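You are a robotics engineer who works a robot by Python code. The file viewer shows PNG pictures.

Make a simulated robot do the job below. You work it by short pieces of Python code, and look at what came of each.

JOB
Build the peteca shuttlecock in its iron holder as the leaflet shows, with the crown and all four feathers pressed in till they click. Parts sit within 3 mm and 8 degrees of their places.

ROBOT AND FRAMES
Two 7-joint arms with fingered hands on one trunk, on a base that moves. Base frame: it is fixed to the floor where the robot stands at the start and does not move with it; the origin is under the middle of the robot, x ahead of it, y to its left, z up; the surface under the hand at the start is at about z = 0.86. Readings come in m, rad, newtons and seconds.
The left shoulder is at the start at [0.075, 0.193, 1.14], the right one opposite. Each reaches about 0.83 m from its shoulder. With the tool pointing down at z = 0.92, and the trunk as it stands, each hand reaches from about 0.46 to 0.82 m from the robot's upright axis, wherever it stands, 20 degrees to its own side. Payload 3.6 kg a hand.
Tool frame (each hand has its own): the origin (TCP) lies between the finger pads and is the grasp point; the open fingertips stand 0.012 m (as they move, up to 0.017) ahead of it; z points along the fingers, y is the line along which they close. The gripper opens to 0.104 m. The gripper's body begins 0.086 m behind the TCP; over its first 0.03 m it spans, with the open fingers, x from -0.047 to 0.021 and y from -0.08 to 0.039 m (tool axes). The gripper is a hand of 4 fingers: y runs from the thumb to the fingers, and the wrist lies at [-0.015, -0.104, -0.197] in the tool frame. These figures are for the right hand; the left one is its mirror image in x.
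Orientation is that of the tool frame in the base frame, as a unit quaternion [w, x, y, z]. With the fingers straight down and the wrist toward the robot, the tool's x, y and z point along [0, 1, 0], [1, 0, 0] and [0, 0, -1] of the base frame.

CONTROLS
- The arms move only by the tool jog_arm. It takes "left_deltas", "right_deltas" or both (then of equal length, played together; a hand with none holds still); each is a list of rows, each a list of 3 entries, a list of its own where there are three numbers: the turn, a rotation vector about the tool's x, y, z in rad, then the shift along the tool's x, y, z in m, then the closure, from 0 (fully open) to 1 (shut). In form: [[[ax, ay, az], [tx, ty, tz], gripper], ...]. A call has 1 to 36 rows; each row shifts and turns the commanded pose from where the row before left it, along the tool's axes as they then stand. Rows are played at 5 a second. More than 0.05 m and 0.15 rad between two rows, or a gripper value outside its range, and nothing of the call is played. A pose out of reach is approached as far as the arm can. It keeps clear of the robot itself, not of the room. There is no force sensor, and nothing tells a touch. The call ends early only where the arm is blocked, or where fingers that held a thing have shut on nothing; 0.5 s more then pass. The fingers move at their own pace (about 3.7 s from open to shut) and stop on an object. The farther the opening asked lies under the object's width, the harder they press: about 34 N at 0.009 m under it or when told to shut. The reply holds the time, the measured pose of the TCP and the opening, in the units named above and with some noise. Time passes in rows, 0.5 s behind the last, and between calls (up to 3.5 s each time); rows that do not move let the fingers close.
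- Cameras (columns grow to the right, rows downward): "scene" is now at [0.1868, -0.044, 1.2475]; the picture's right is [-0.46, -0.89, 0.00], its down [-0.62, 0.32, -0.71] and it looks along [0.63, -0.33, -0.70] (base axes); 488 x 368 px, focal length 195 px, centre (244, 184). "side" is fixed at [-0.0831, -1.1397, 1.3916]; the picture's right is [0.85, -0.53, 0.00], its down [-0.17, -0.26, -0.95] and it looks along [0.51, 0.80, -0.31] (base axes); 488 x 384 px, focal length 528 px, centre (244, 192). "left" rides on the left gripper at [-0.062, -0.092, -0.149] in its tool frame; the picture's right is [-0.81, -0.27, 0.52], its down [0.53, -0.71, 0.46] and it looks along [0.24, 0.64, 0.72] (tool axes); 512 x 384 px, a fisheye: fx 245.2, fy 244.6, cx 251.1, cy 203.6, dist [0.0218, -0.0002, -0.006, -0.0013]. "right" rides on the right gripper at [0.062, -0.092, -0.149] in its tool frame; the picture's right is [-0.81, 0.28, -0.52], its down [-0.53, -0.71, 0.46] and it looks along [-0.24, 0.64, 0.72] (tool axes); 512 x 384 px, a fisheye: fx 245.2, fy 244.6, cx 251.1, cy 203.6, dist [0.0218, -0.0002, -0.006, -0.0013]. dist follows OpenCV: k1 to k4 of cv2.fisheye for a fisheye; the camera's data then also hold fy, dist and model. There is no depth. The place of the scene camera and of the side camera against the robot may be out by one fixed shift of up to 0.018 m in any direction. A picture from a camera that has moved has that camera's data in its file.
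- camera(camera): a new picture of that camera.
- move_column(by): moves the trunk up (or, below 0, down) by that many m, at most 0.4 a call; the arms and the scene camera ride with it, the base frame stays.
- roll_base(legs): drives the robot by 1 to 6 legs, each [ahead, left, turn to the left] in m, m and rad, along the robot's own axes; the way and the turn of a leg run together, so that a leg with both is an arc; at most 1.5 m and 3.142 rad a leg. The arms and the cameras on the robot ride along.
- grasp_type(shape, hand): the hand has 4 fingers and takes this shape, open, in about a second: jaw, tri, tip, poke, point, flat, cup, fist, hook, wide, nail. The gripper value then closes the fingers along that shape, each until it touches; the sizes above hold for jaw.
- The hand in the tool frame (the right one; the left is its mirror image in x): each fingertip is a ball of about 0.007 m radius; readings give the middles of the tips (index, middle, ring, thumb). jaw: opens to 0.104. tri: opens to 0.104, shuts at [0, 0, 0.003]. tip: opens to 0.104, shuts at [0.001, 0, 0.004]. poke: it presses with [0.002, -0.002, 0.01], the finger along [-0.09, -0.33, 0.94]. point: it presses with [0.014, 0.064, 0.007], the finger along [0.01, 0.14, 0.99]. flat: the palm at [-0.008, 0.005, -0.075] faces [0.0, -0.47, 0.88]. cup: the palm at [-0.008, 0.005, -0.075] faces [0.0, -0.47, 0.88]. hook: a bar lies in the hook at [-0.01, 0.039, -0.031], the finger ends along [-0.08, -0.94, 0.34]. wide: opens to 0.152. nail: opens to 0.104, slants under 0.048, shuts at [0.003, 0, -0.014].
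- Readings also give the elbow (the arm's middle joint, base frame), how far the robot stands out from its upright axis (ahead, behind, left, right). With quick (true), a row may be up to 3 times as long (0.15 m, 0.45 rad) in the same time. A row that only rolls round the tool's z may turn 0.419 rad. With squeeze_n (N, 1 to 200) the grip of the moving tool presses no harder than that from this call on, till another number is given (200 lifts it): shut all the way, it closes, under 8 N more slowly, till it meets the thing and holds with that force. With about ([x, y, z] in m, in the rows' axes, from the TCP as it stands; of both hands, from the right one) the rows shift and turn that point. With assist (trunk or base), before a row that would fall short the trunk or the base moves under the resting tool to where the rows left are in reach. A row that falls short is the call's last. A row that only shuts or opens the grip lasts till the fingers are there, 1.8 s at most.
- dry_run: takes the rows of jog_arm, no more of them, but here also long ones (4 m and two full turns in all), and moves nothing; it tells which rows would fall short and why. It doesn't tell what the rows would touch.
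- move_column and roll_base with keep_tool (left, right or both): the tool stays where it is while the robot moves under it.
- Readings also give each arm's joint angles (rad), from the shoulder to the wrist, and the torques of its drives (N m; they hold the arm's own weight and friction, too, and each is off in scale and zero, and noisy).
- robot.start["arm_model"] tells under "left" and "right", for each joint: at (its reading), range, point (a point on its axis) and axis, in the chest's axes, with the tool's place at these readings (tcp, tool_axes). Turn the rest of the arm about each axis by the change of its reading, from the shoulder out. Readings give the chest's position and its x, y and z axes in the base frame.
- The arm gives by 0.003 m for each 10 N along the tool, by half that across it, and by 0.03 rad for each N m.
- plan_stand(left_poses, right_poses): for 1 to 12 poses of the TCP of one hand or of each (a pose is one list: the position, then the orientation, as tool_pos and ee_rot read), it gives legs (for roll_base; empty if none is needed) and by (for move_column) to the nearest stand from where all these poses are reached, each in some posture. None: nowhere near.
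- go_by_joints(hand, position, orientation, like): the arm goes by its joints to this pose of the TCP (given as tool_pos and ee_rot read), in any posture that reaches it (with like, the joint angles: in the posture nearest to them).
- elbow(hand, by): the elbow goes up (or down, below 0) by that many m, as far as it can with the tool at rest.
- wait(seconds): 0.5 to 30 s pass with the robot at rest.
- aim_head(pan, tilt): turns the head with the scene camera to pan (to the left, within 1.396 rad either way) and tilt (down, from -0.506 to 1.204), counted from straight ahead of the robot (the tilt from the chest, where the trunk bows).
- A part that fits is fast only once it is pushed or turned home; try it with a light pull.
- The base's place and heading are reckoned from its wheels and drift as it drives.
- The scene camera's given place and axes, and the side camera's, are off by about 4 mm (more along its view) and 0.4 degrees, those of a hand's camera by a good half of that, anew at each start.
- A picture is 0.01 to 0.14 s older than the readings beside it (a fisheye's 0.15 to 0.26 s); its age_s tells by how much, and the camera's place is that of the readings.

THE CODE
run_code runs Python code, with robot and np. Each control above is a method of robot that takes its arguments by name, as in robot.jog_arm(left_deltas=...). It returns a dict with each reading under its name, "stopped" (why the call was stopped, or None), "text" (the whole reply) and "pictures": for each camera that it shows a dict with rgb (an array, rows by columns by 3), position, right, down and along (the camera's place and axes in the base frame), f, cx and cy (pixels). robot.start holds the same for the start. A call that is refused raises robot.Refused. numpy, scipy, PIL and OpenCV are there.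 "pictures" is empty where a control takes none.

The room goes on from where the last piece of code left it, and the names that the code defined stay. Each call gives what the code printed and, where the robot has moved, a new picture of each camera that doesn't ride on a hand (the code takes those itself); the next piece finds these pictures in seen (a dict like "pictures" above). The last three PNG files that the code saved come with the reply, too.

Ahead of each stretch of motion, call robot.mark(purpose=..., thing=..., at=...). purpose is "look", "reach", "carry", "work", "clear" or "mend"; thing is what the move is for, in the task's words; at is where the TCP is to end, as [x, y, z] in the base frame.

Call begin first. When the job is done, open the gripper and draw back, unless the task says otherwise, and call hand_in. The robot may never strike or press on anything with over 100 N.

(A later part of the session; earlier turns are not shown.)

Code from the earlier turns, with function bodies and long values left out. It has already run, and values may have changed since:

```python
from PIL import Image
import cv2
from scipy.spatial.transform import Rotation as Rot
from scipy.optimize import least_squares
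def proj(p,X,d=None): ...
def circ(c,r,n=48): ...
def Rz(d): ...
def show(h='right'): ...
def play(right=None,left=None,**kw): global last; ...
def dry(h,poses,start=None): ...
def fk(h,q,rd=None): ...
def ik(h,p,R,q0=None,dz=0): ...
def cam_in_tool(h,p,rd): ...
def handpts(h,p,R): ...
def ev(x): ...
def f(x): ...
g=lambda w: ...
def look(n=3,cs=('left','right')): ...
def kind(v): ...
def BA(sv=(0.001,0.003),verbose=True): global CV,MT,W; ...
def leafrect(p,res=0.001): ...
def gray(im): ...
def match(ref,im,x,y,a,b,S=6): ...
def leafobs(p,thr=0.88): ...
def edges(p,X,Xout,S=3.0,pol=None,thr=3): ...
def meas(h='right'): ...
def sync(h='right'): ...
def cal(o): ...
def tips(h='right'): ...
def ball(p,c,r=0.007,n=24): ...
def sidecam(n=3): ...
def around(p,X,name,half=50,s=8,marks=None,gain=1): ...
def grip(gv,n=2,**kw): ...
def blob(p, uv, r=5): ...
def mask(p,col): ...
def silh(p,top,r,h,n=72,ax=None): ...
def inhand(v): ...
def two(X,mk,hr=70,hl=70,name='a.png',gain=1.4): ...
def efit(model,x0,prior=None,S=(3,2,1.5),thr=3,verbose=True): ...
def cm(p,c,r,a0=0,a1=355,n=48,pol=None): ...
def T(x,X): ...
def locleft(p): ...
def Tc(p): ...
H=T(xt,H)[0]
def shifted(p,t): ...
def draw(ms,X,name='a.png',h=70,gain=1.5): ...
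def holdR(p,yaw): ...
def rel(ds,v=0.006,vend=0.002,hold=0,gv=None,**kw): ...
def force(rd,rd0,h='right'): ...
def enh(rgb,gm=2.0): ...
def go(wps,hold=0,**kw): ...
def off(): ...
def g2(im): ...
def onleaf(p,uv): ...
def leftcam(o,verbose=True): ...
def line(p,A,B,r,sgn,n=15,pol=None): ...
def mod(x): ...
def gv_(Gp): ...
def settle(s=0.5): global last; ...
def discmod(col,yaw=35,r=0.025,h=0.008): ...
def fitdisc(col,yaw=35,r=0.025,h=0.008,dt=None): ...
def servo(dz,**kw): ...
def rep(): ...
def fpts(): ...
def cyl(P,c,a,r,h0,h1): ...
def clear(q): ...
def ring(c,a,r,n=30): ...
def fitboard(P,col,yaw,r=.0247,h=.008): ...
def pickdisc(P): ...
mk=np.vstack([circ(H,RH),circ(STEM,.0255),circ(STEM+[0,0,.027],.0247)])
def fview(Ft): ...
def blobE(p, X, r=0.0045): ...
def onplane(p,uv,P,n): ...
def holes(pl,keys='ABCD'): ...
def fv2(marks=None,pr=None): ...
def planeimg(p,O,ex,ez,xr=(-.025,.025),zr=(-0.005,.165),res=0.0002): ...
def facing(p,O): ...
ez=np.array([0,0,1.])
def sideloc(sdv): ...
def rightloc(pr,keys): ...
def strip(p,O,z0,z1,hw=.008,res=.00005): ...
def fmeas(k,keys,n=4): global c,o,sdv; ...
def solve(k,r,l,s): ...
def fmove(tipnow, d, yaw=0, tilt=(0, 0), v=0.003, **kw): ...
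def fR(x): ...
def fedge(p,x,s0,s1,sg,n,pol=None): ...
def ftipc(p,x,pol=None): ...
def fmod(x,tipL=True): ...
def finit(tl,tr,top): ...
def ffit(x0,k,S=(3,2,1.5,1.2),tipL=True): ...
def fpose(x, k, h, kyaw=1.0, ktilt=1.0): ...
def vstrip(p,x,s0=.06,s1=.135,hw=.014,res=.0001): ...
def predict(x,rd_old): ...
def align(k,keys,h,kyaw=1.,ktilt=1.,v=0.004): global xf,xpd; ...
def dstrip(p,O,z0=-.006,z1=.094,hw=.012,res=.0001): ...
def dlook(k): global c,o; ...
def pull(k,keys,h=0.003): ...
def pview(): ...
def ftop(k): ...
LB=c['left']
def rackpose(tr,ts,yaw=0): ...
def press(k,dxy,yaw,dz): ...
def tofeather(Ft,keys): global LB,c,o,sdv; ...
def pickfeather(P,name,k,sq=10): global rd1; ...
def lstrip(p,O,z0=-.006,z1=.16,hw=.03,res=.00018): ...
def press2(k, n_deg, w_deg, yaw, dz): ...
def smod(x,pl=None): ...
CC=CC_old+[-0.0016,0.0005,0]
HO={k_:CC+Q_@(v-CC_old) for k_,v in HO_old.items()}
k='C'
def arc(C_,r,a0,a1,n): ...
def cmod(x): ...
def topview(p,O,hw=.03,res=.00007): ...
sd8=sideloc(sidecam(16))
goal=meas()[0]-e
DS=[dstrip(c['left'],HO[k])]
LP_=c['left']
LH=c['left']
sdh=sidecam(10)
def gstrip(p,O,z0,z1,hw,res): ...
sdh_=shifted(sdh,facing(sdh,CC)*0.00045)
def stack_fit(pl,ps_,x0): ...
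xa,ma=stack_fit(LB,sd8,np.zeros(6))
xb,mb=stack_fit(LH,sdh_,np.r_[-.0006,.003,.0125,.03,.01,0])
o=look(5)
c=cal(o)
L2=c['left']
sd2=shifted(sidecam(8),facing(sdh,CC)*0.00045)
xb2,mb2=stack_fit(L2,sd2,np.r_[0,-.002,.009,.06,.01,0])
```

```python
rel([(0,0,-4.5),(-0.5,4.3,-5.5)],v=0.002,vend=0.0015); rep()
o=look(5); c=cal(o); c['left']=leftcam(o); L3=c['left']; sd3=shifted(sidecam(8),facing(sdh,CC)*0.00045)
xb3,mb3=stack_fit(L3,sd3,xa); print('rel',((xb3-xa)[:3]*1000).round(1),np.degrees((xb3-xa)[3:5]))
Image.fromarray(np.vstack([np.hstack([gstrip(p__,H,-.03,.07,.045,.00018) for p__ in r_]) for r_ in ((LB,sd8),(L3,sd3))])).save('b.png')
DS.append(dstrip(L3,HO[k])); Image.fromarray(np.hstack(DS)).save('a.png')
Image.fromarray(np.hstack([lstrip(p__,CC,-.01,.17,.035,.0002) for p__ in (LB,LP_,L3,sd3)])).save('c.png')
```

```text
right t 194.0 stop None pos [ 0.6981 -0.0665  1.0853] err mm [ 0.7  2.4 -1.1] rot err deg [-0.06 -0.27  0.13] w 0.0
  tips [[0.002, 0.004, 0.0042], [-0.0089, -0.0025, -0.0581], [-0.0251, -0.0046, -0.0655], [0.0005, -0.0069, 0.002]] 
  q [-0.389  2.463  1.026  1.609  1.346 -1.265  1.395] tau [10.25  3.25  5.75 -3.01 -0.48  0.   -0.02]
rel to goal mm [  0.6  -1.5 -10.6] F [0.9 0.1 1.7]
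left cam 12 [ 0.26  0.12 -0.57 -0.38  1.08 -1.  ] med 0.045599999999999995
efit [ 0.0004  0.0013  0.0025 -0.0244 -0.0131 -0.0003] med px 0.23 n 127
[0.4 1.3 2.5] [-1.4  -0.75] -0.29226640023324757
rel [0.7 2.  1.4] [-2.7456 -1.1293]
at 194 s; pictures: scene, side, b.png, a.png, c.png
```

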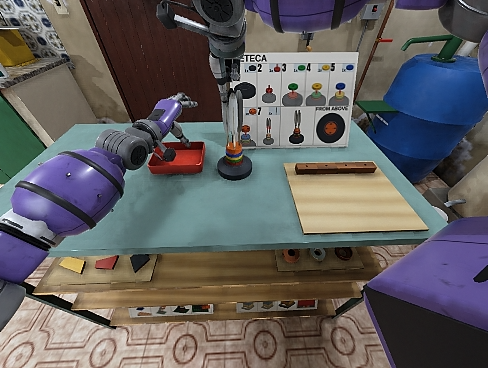

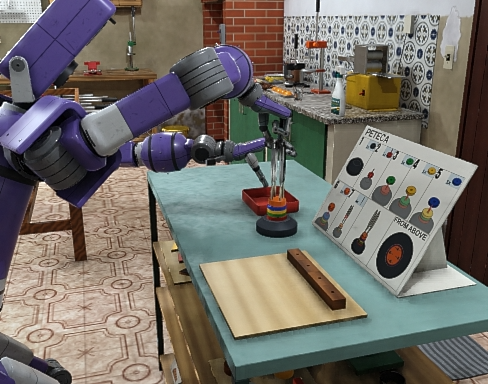

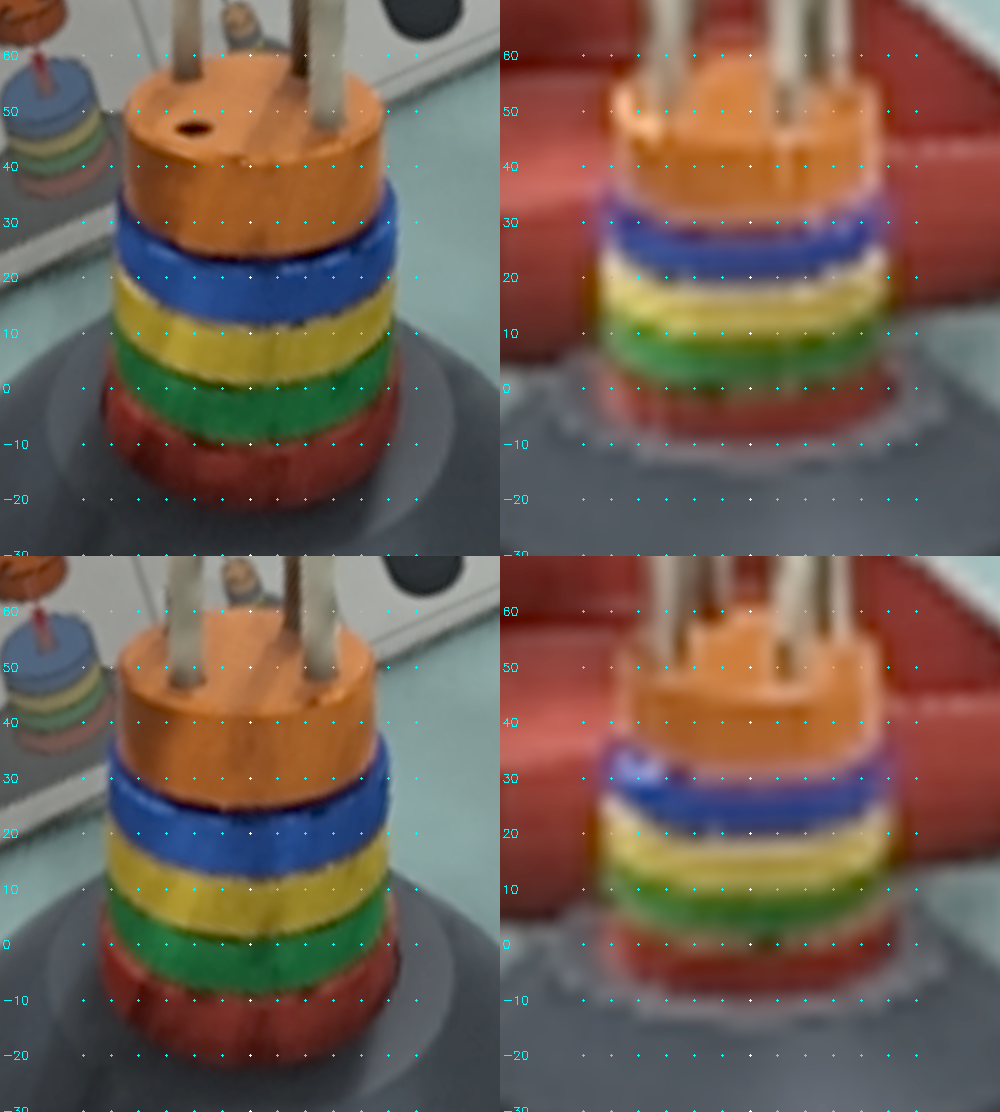

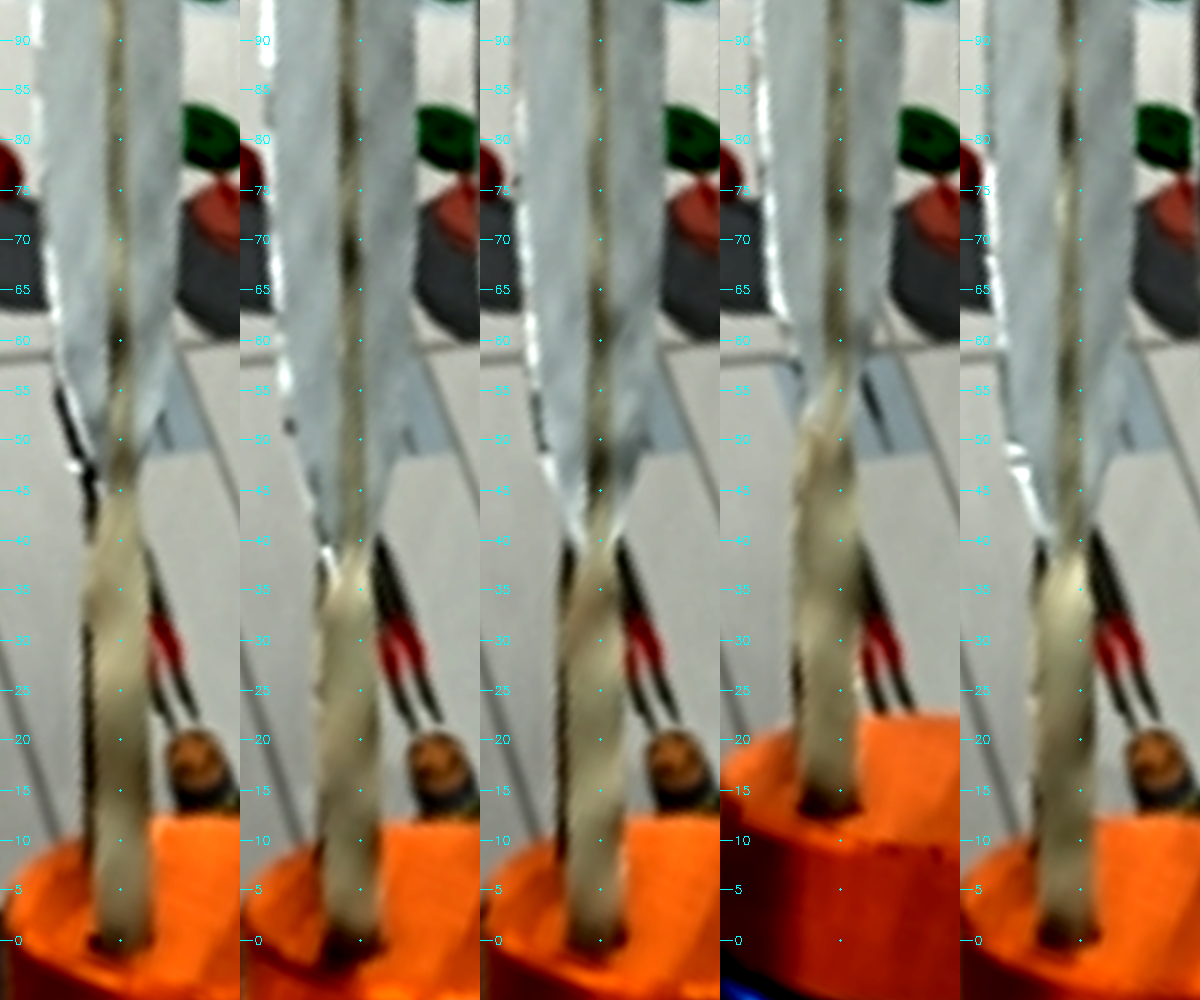

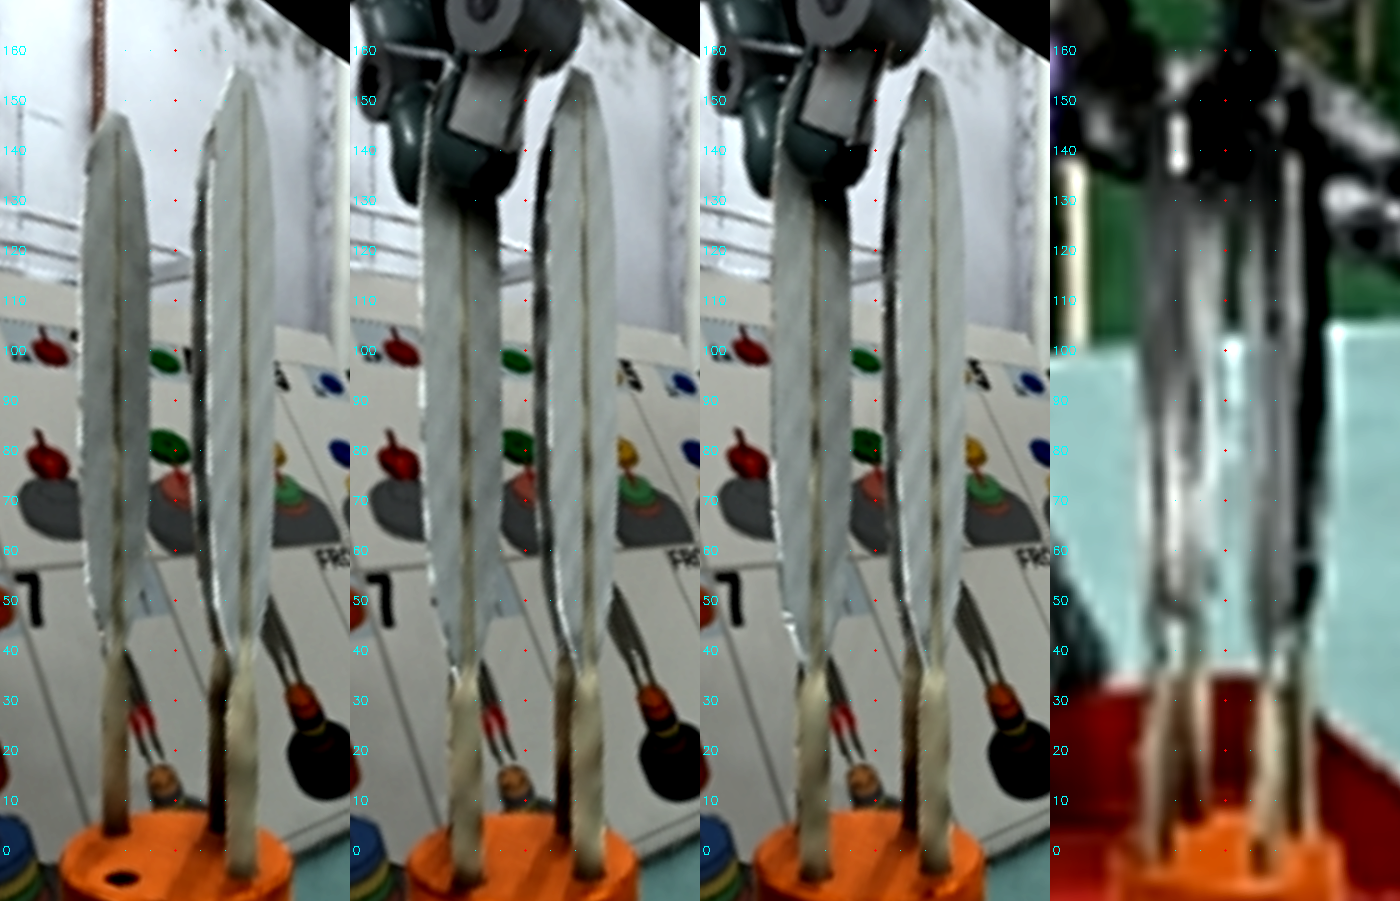

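```python
robot.mark(purpose='work',thing='fourth feather',at=(goal-[0,0,0.014]).tolist())
rel([(-0.8,-1.5,-13.8)],v=0.003,vend=0.0015); rep()
dlook(k); LP2=c['left']; sd4=shifted(sidecam(8),facing(sdh,CC)*0.00045)
xb4,mb4=stack_fit(LP2,sd4,xa); print('rel',((xb4-xa)[:3]*1000).round(1),np.degrees((xb4-xa)[3:5]))
Image.fromarray(np.hstack([lstrip(p__,CC,-.07,.17,.04,.00025) for p__ in (LB,LP_,L3,LP2,sd4)])).save('c.png')
```

```text
right t 195.7 stop None pos [ 0.6979 -0.0678  1.0739] err mm [1.3 2.6 1.3] rot err deg [-0.11 -0.02  0.14] w 0.0004
  tips [[0.0021, 0.0047, 0.003], [-0.0089, -0.0025, -0.0581], [-0.0251, -0.0046, -0.0655], [0.001, -0.0069, 0.0027]] 
  q [-0.4    2.452  1.012  1.632  1.323 -1.25   1.421] tau [ 9.61  2.23  5.26 -2.39 -0.51  0.02  0.03]
rel to goal mm [  0.4  -2.8 -22. ] F [0.1 0.4 3.1]
efit [ 0.0009  0.0015  0.0021 -0.0341 -0.006  -0.0003] med px 0.305 n 128
[0.9 1.5 2.1] [-1.95 -0.34] -0.2838011217077679
rel [1.3 2.1 1. ] [-3.3009 -0.7198]
at 196 s; pictures: scene, side, a.png, c.png
```

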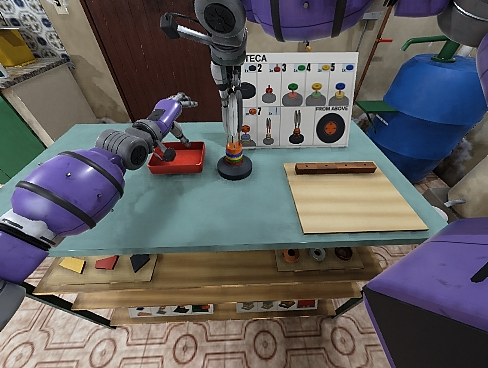

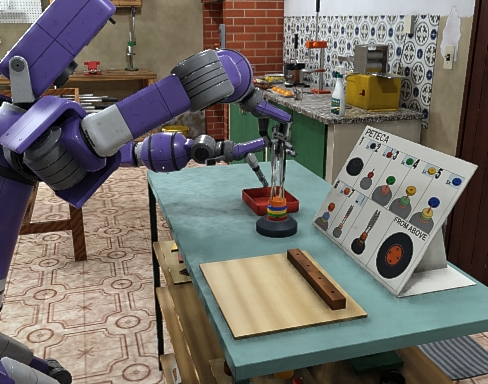

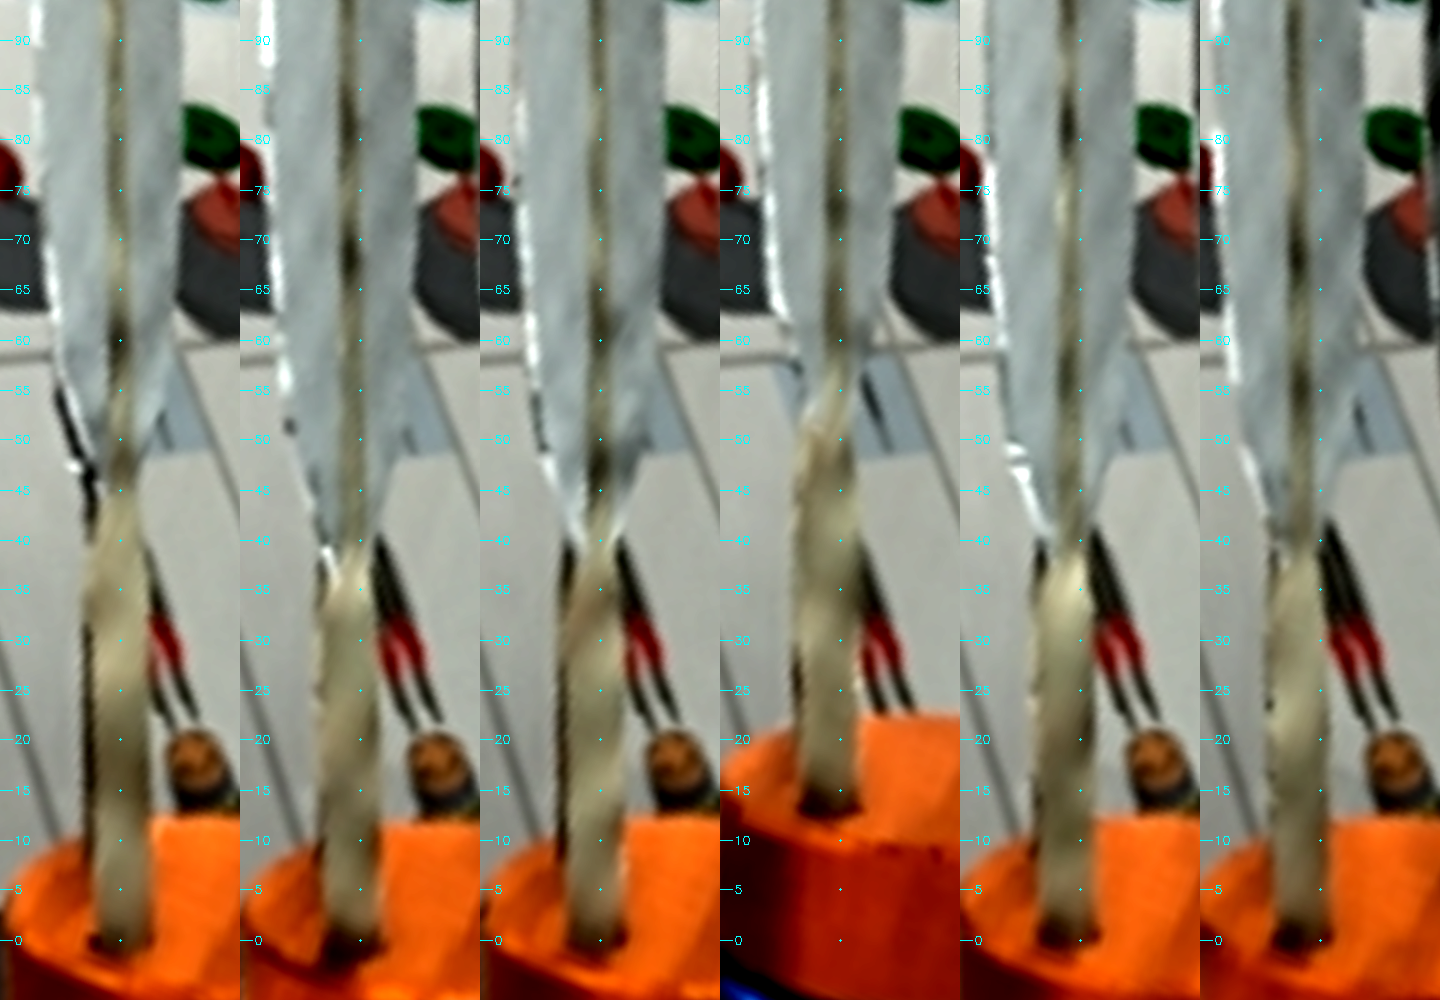

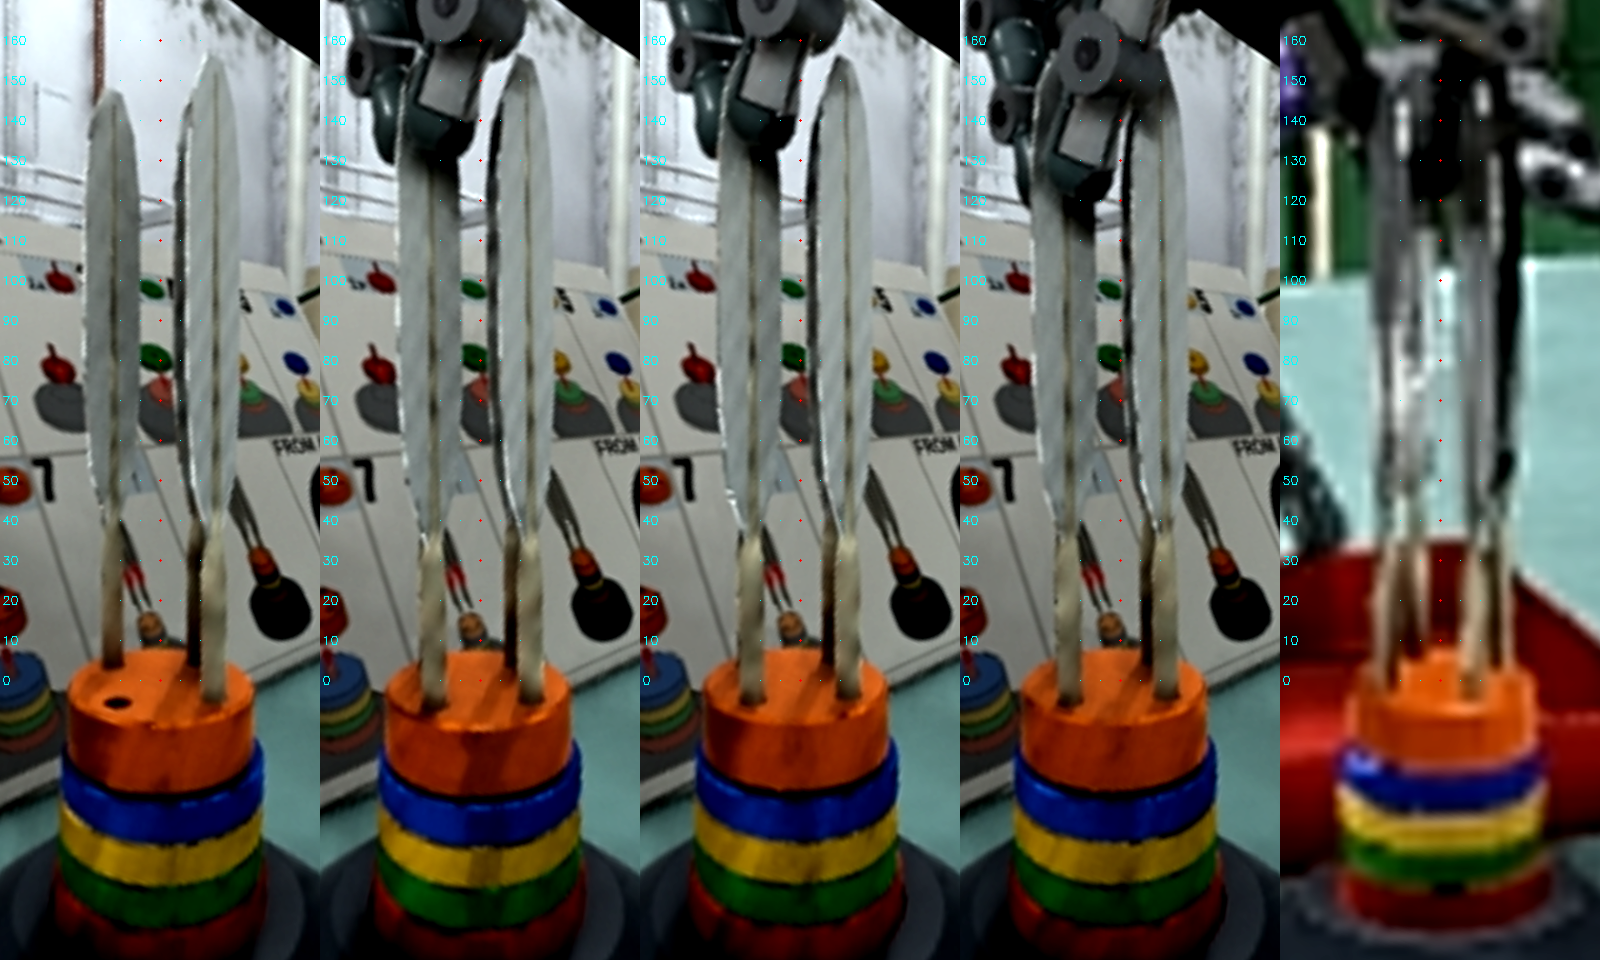

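```python
LP1=LP_; LP_=LP2
pull(k,'',0.0042); L5=c['left']; sd5=shifted(sidecam(8),facing(sdh,CC)*0.00045)
Image.fromarray(np.hstack([lstrip(p__,CC,-.07,.17,.04,.00025) for p__ in (LB,LP2,L5,sd4,sd5)])).save('c.png')
```

```text
right t 196.8 stop None pos [ 0.697  -0.0677  1.0779] err mm [ 0.4  2.7 -1.2] rot err deg [ 0.1  -0.3   0.13] w 0.0003
  tips [[0.0021, 0.0047, 0.003], [-0.0089, -0.0025, -0.0581], [-0.0251, -0.0046, -0.0655], [0.001, -0.0069, 0.0027]] 
  q [-0.393  2.454  1.014  1.628  1.335 -1.258  1.412] tau [11.75  3.57  6.79 -3.06 -0.83  0.12  0.08]
rel to goal mm [ -0.3  -2.5 -17.8] F [ 0.7 -0.1 -0.8]
at 197 s; pictures: scene, side, a.png, b.png, c.png
```

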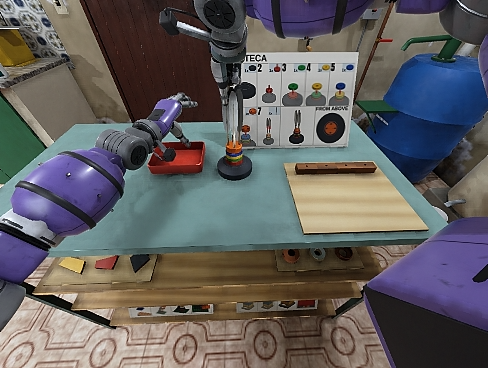

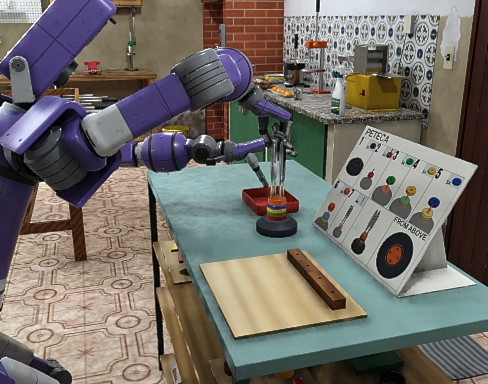

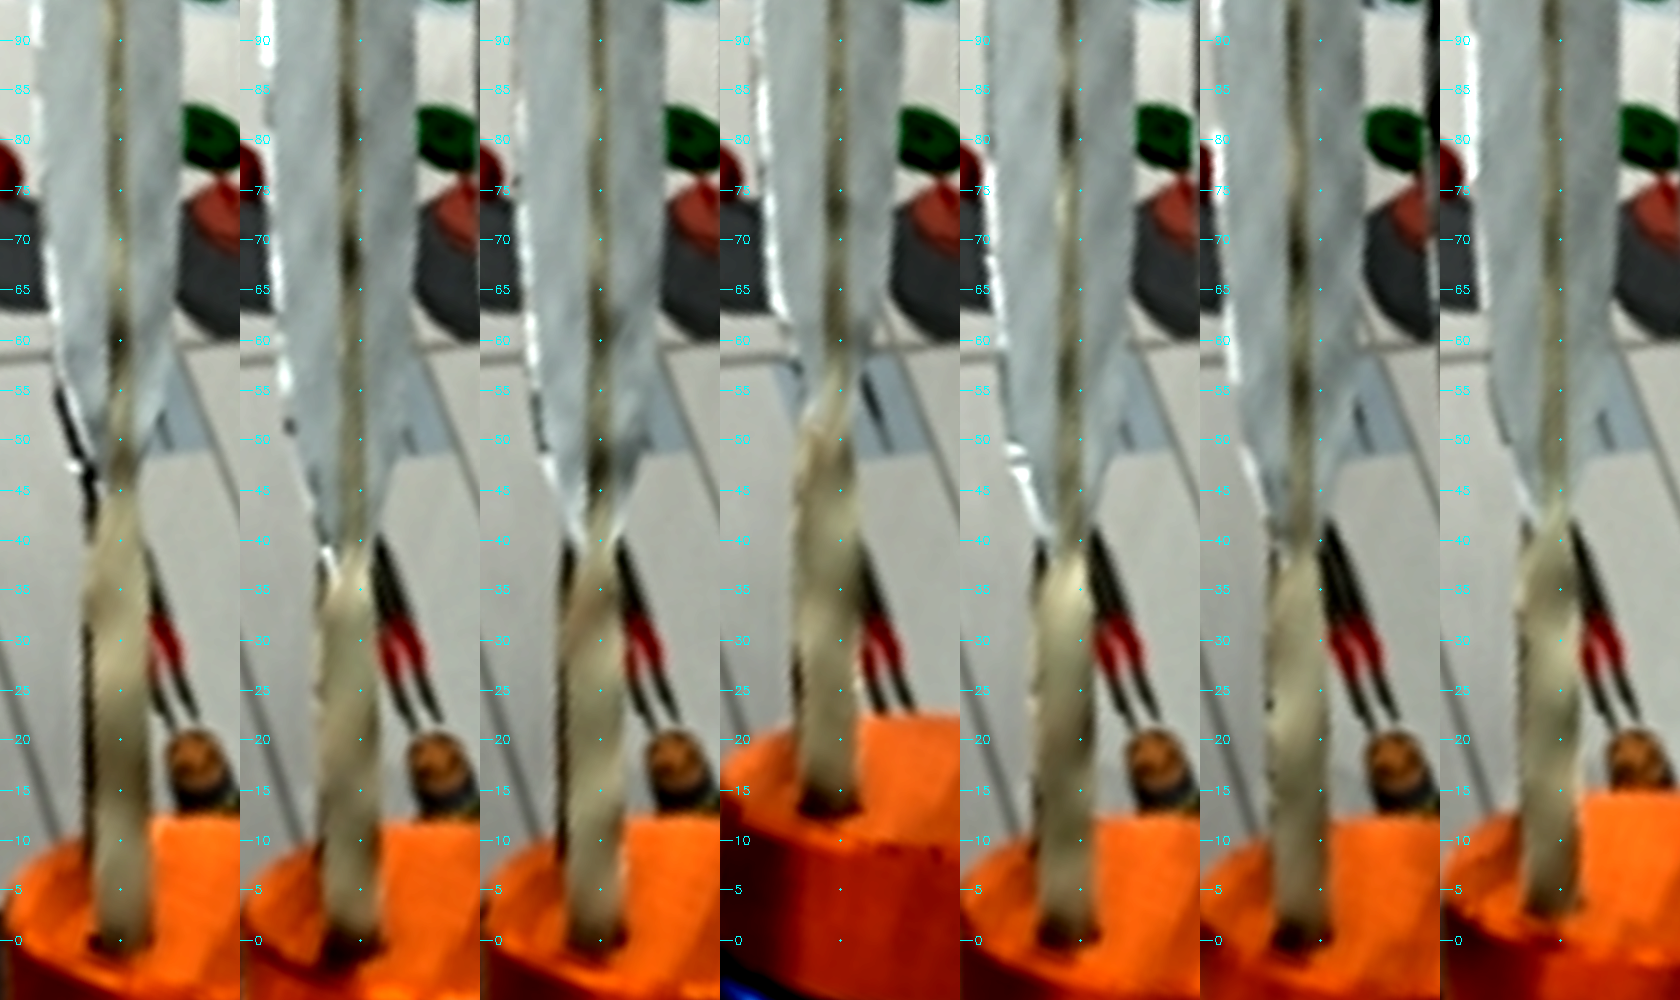

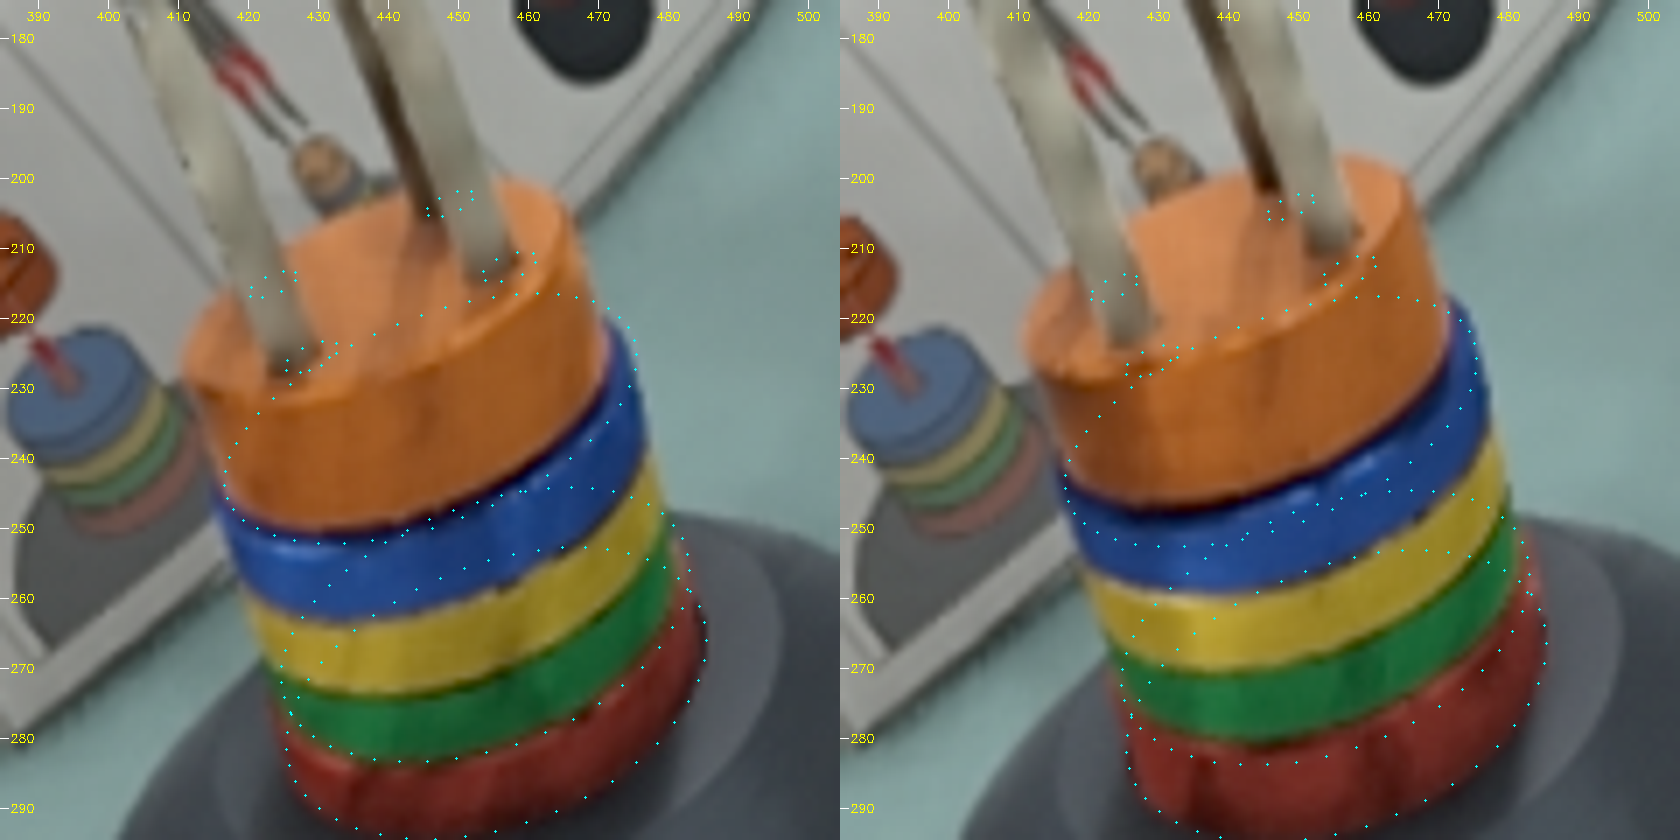

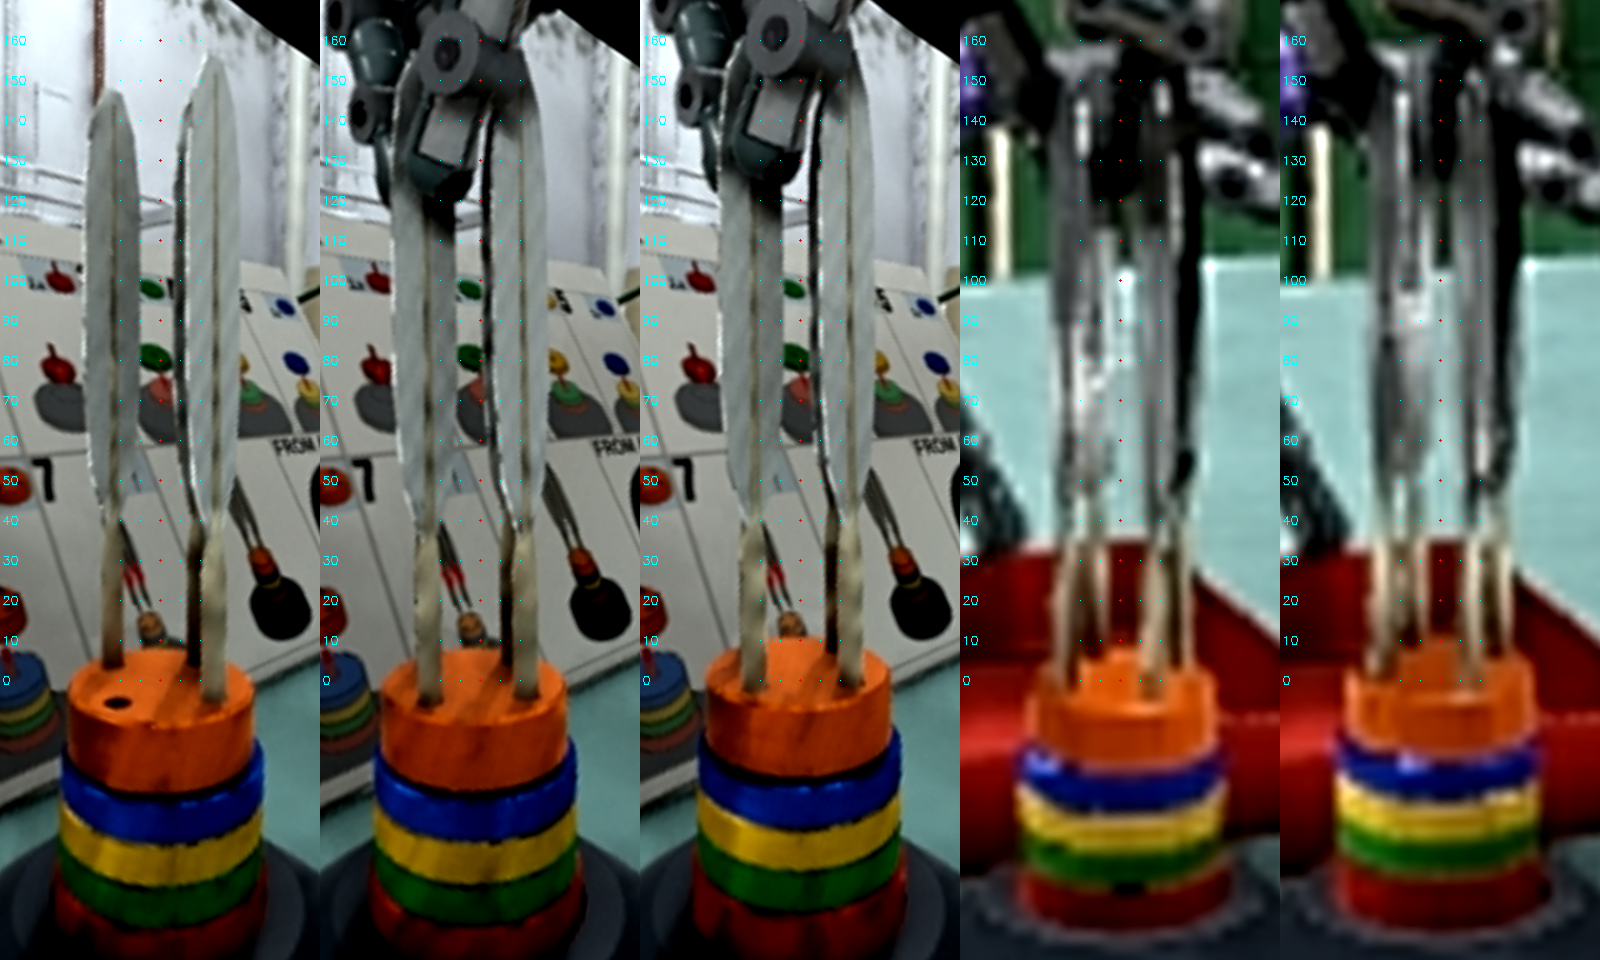

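```python
from scipy.ndimage import gaussian_filter1d
def rach(p,O,z0,z1,xc=0,hw=.004):
    ex=facing(p,O); xs_=np.arange(-hw,hw,.00005)+xc; zs=np.arange(z0,z1,.0005)
    a,b=np.meshgrid(xs_,zs); X=O+a[...,None]*ex+b[...,None]*ez
    uv=proj(p,X.reshape(-1,3)).reshape(*a.shape,2).astype(np.float32); im=cv2.remap(p['rgb'].astype(np.float32),uv[...,0],uv[...,1],cv2.INTER_CUBIC)[...,2]
    d=gaussian_filter1d(im,10,axis=1,order=2,mode='nearest'); x=xs_[d.argmax(1)]
    s=least_squares(lambda q:(q[0]+q[1]*zs-x)/.0001,[np.median(x),0],loss='cauchy',x_scale=.001); return s.x[0]*1000,np.degrees(s.x[1])
o=look(8); c=cal(o); L5=c['left']=leftcam(o,False)
print('LB  A',np.round(rach(LB,HO['A'],.045,.13),2),'B',np.round(rach(LB,HO['B'],.045,.13),2))
for n_,p__,dz in (('LP1',LP1,0),('LH',LH,.014),('L2',L2,.009),('L3',L3,0),('LP2',LP2,0),('L5',L5,.003)):
    rc=rach(p__,HO['C']+[0,0,dz],.045,.108,-.001); rb=rach(p__,HO['B']+[0,0,dz],.045,.125,-.001); print(n_,'C',np.round(rc,2),'B',np.round(rb,2),'diff',np.round(np.subtract(rc,rb),2))
Image.fromarray(np.hstack([around(L5,CC+[0,0,.14],None,45,10,None,1.5),around(c['right'],CC+[0,0,.13],None,45,10,None,1.5)])).save('a.png')
```

```text
LB  A [0.21 0.1 ] B [0.19 0.14]
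LP1 C [ 0.17 -1.  ] B [-0.28 -0.55] diff [ 0.45 -0.45]
LH C [-1.6   0.88] B [-0.53  0.18] diff [-1.07  0.7 ]
L2 C [ 0.86 -0.01] B [0.16 0.12] diff [ 0.7  -0.14]
L3 C [-0.27 -0.68] B [-0.97 -0.29] diff [ 0.7  -0.39]
LP2 C [-1.87 -0.39] B [-1.33 -0.75] diff [-0.54  0.36]
L5 C [ 0.78 -0.98] B [-0.09 -0.48] diff [ 0.87 -0.5 ]
at 197 s; pictures: a.png
```

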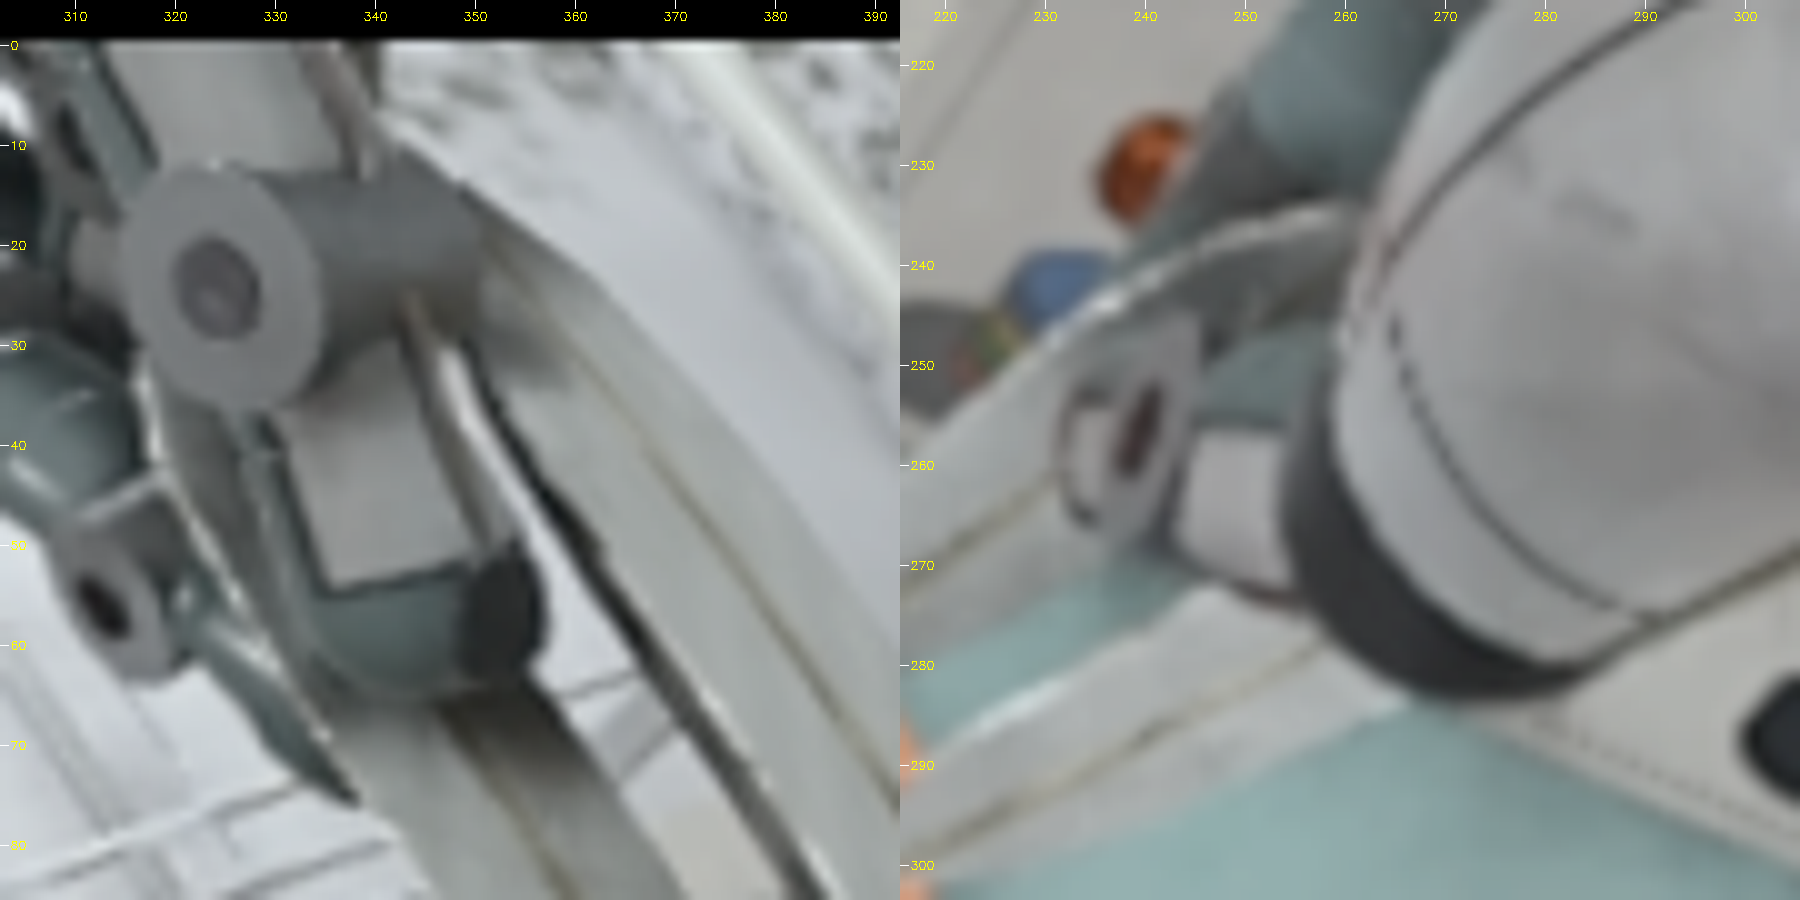

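```python
def zstrip(p,O,z0,z1,hw,res=.0001,gain=2.4,off=60):
    ex=facing(p,O); a,b=np.meshgrid(np.arange(-hw,hw,res),np.arange(z1,z0,-res)); X=O+a[...,None]*ex+b[...,None]*ez
    uv=proj(p,X.reshape(-1,3)).reshape(*a.shape,2).astype(np.float32); im=cv2.remap(p['rgb'].astype(np.float32),uv[...,0],uv[...,1],cv2.INTER_CUBIC)
    im=np.clip((im-off)*gain,0,255).astype(np.uint8)
    for z in np.arange(np.ceil(z0/.005)*.005,z1,.005):
        y=int((z1-z)/res); cv2.line(im,(0,y),(8,y),(0,255,255),1); cv2.putText(im,str(int(round(z*1000))),(10,y+4),0,.4,(0,0,255),1); cv2.circle(im,(int(hw/res),y),1,(0,0,255),-1)
    return im
ST=(('LP1',LP1,-.0006),('LH',LH,.0137),('L2',L2,.0095),('L3',L3,0.0003),('LP2',LP2,0),('L5',L5,.003))
Image.fromarray(np.hstack([zstrip(p__,HO['C']+[0,0,dz]-0.001*facing(p__,HO['C']),-.006,.075,.013,.00009,2.0,50) for n_,p__,dz in ST])).save('a.png')
Image.fromarray(np.hstack([zstrip(p__,HO['B']+[0,0,dz]-0.001*facing(p__,HO['B']),-.006,.075,.013,.00009,2.0,50) for n_,p__,dz in ST])).save('b.png')
Image.fromarray(np.hstack([zstrip(p__,HO['C']+[0,0,dz]-0.003*facing(p__,HO['C']),.105,.16,.014,.00009,1.6,10) for n_,p__,dz in ST])).save('c.png')
```

```text
at 197 s; pictures: a.png, b.png, c.png
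```

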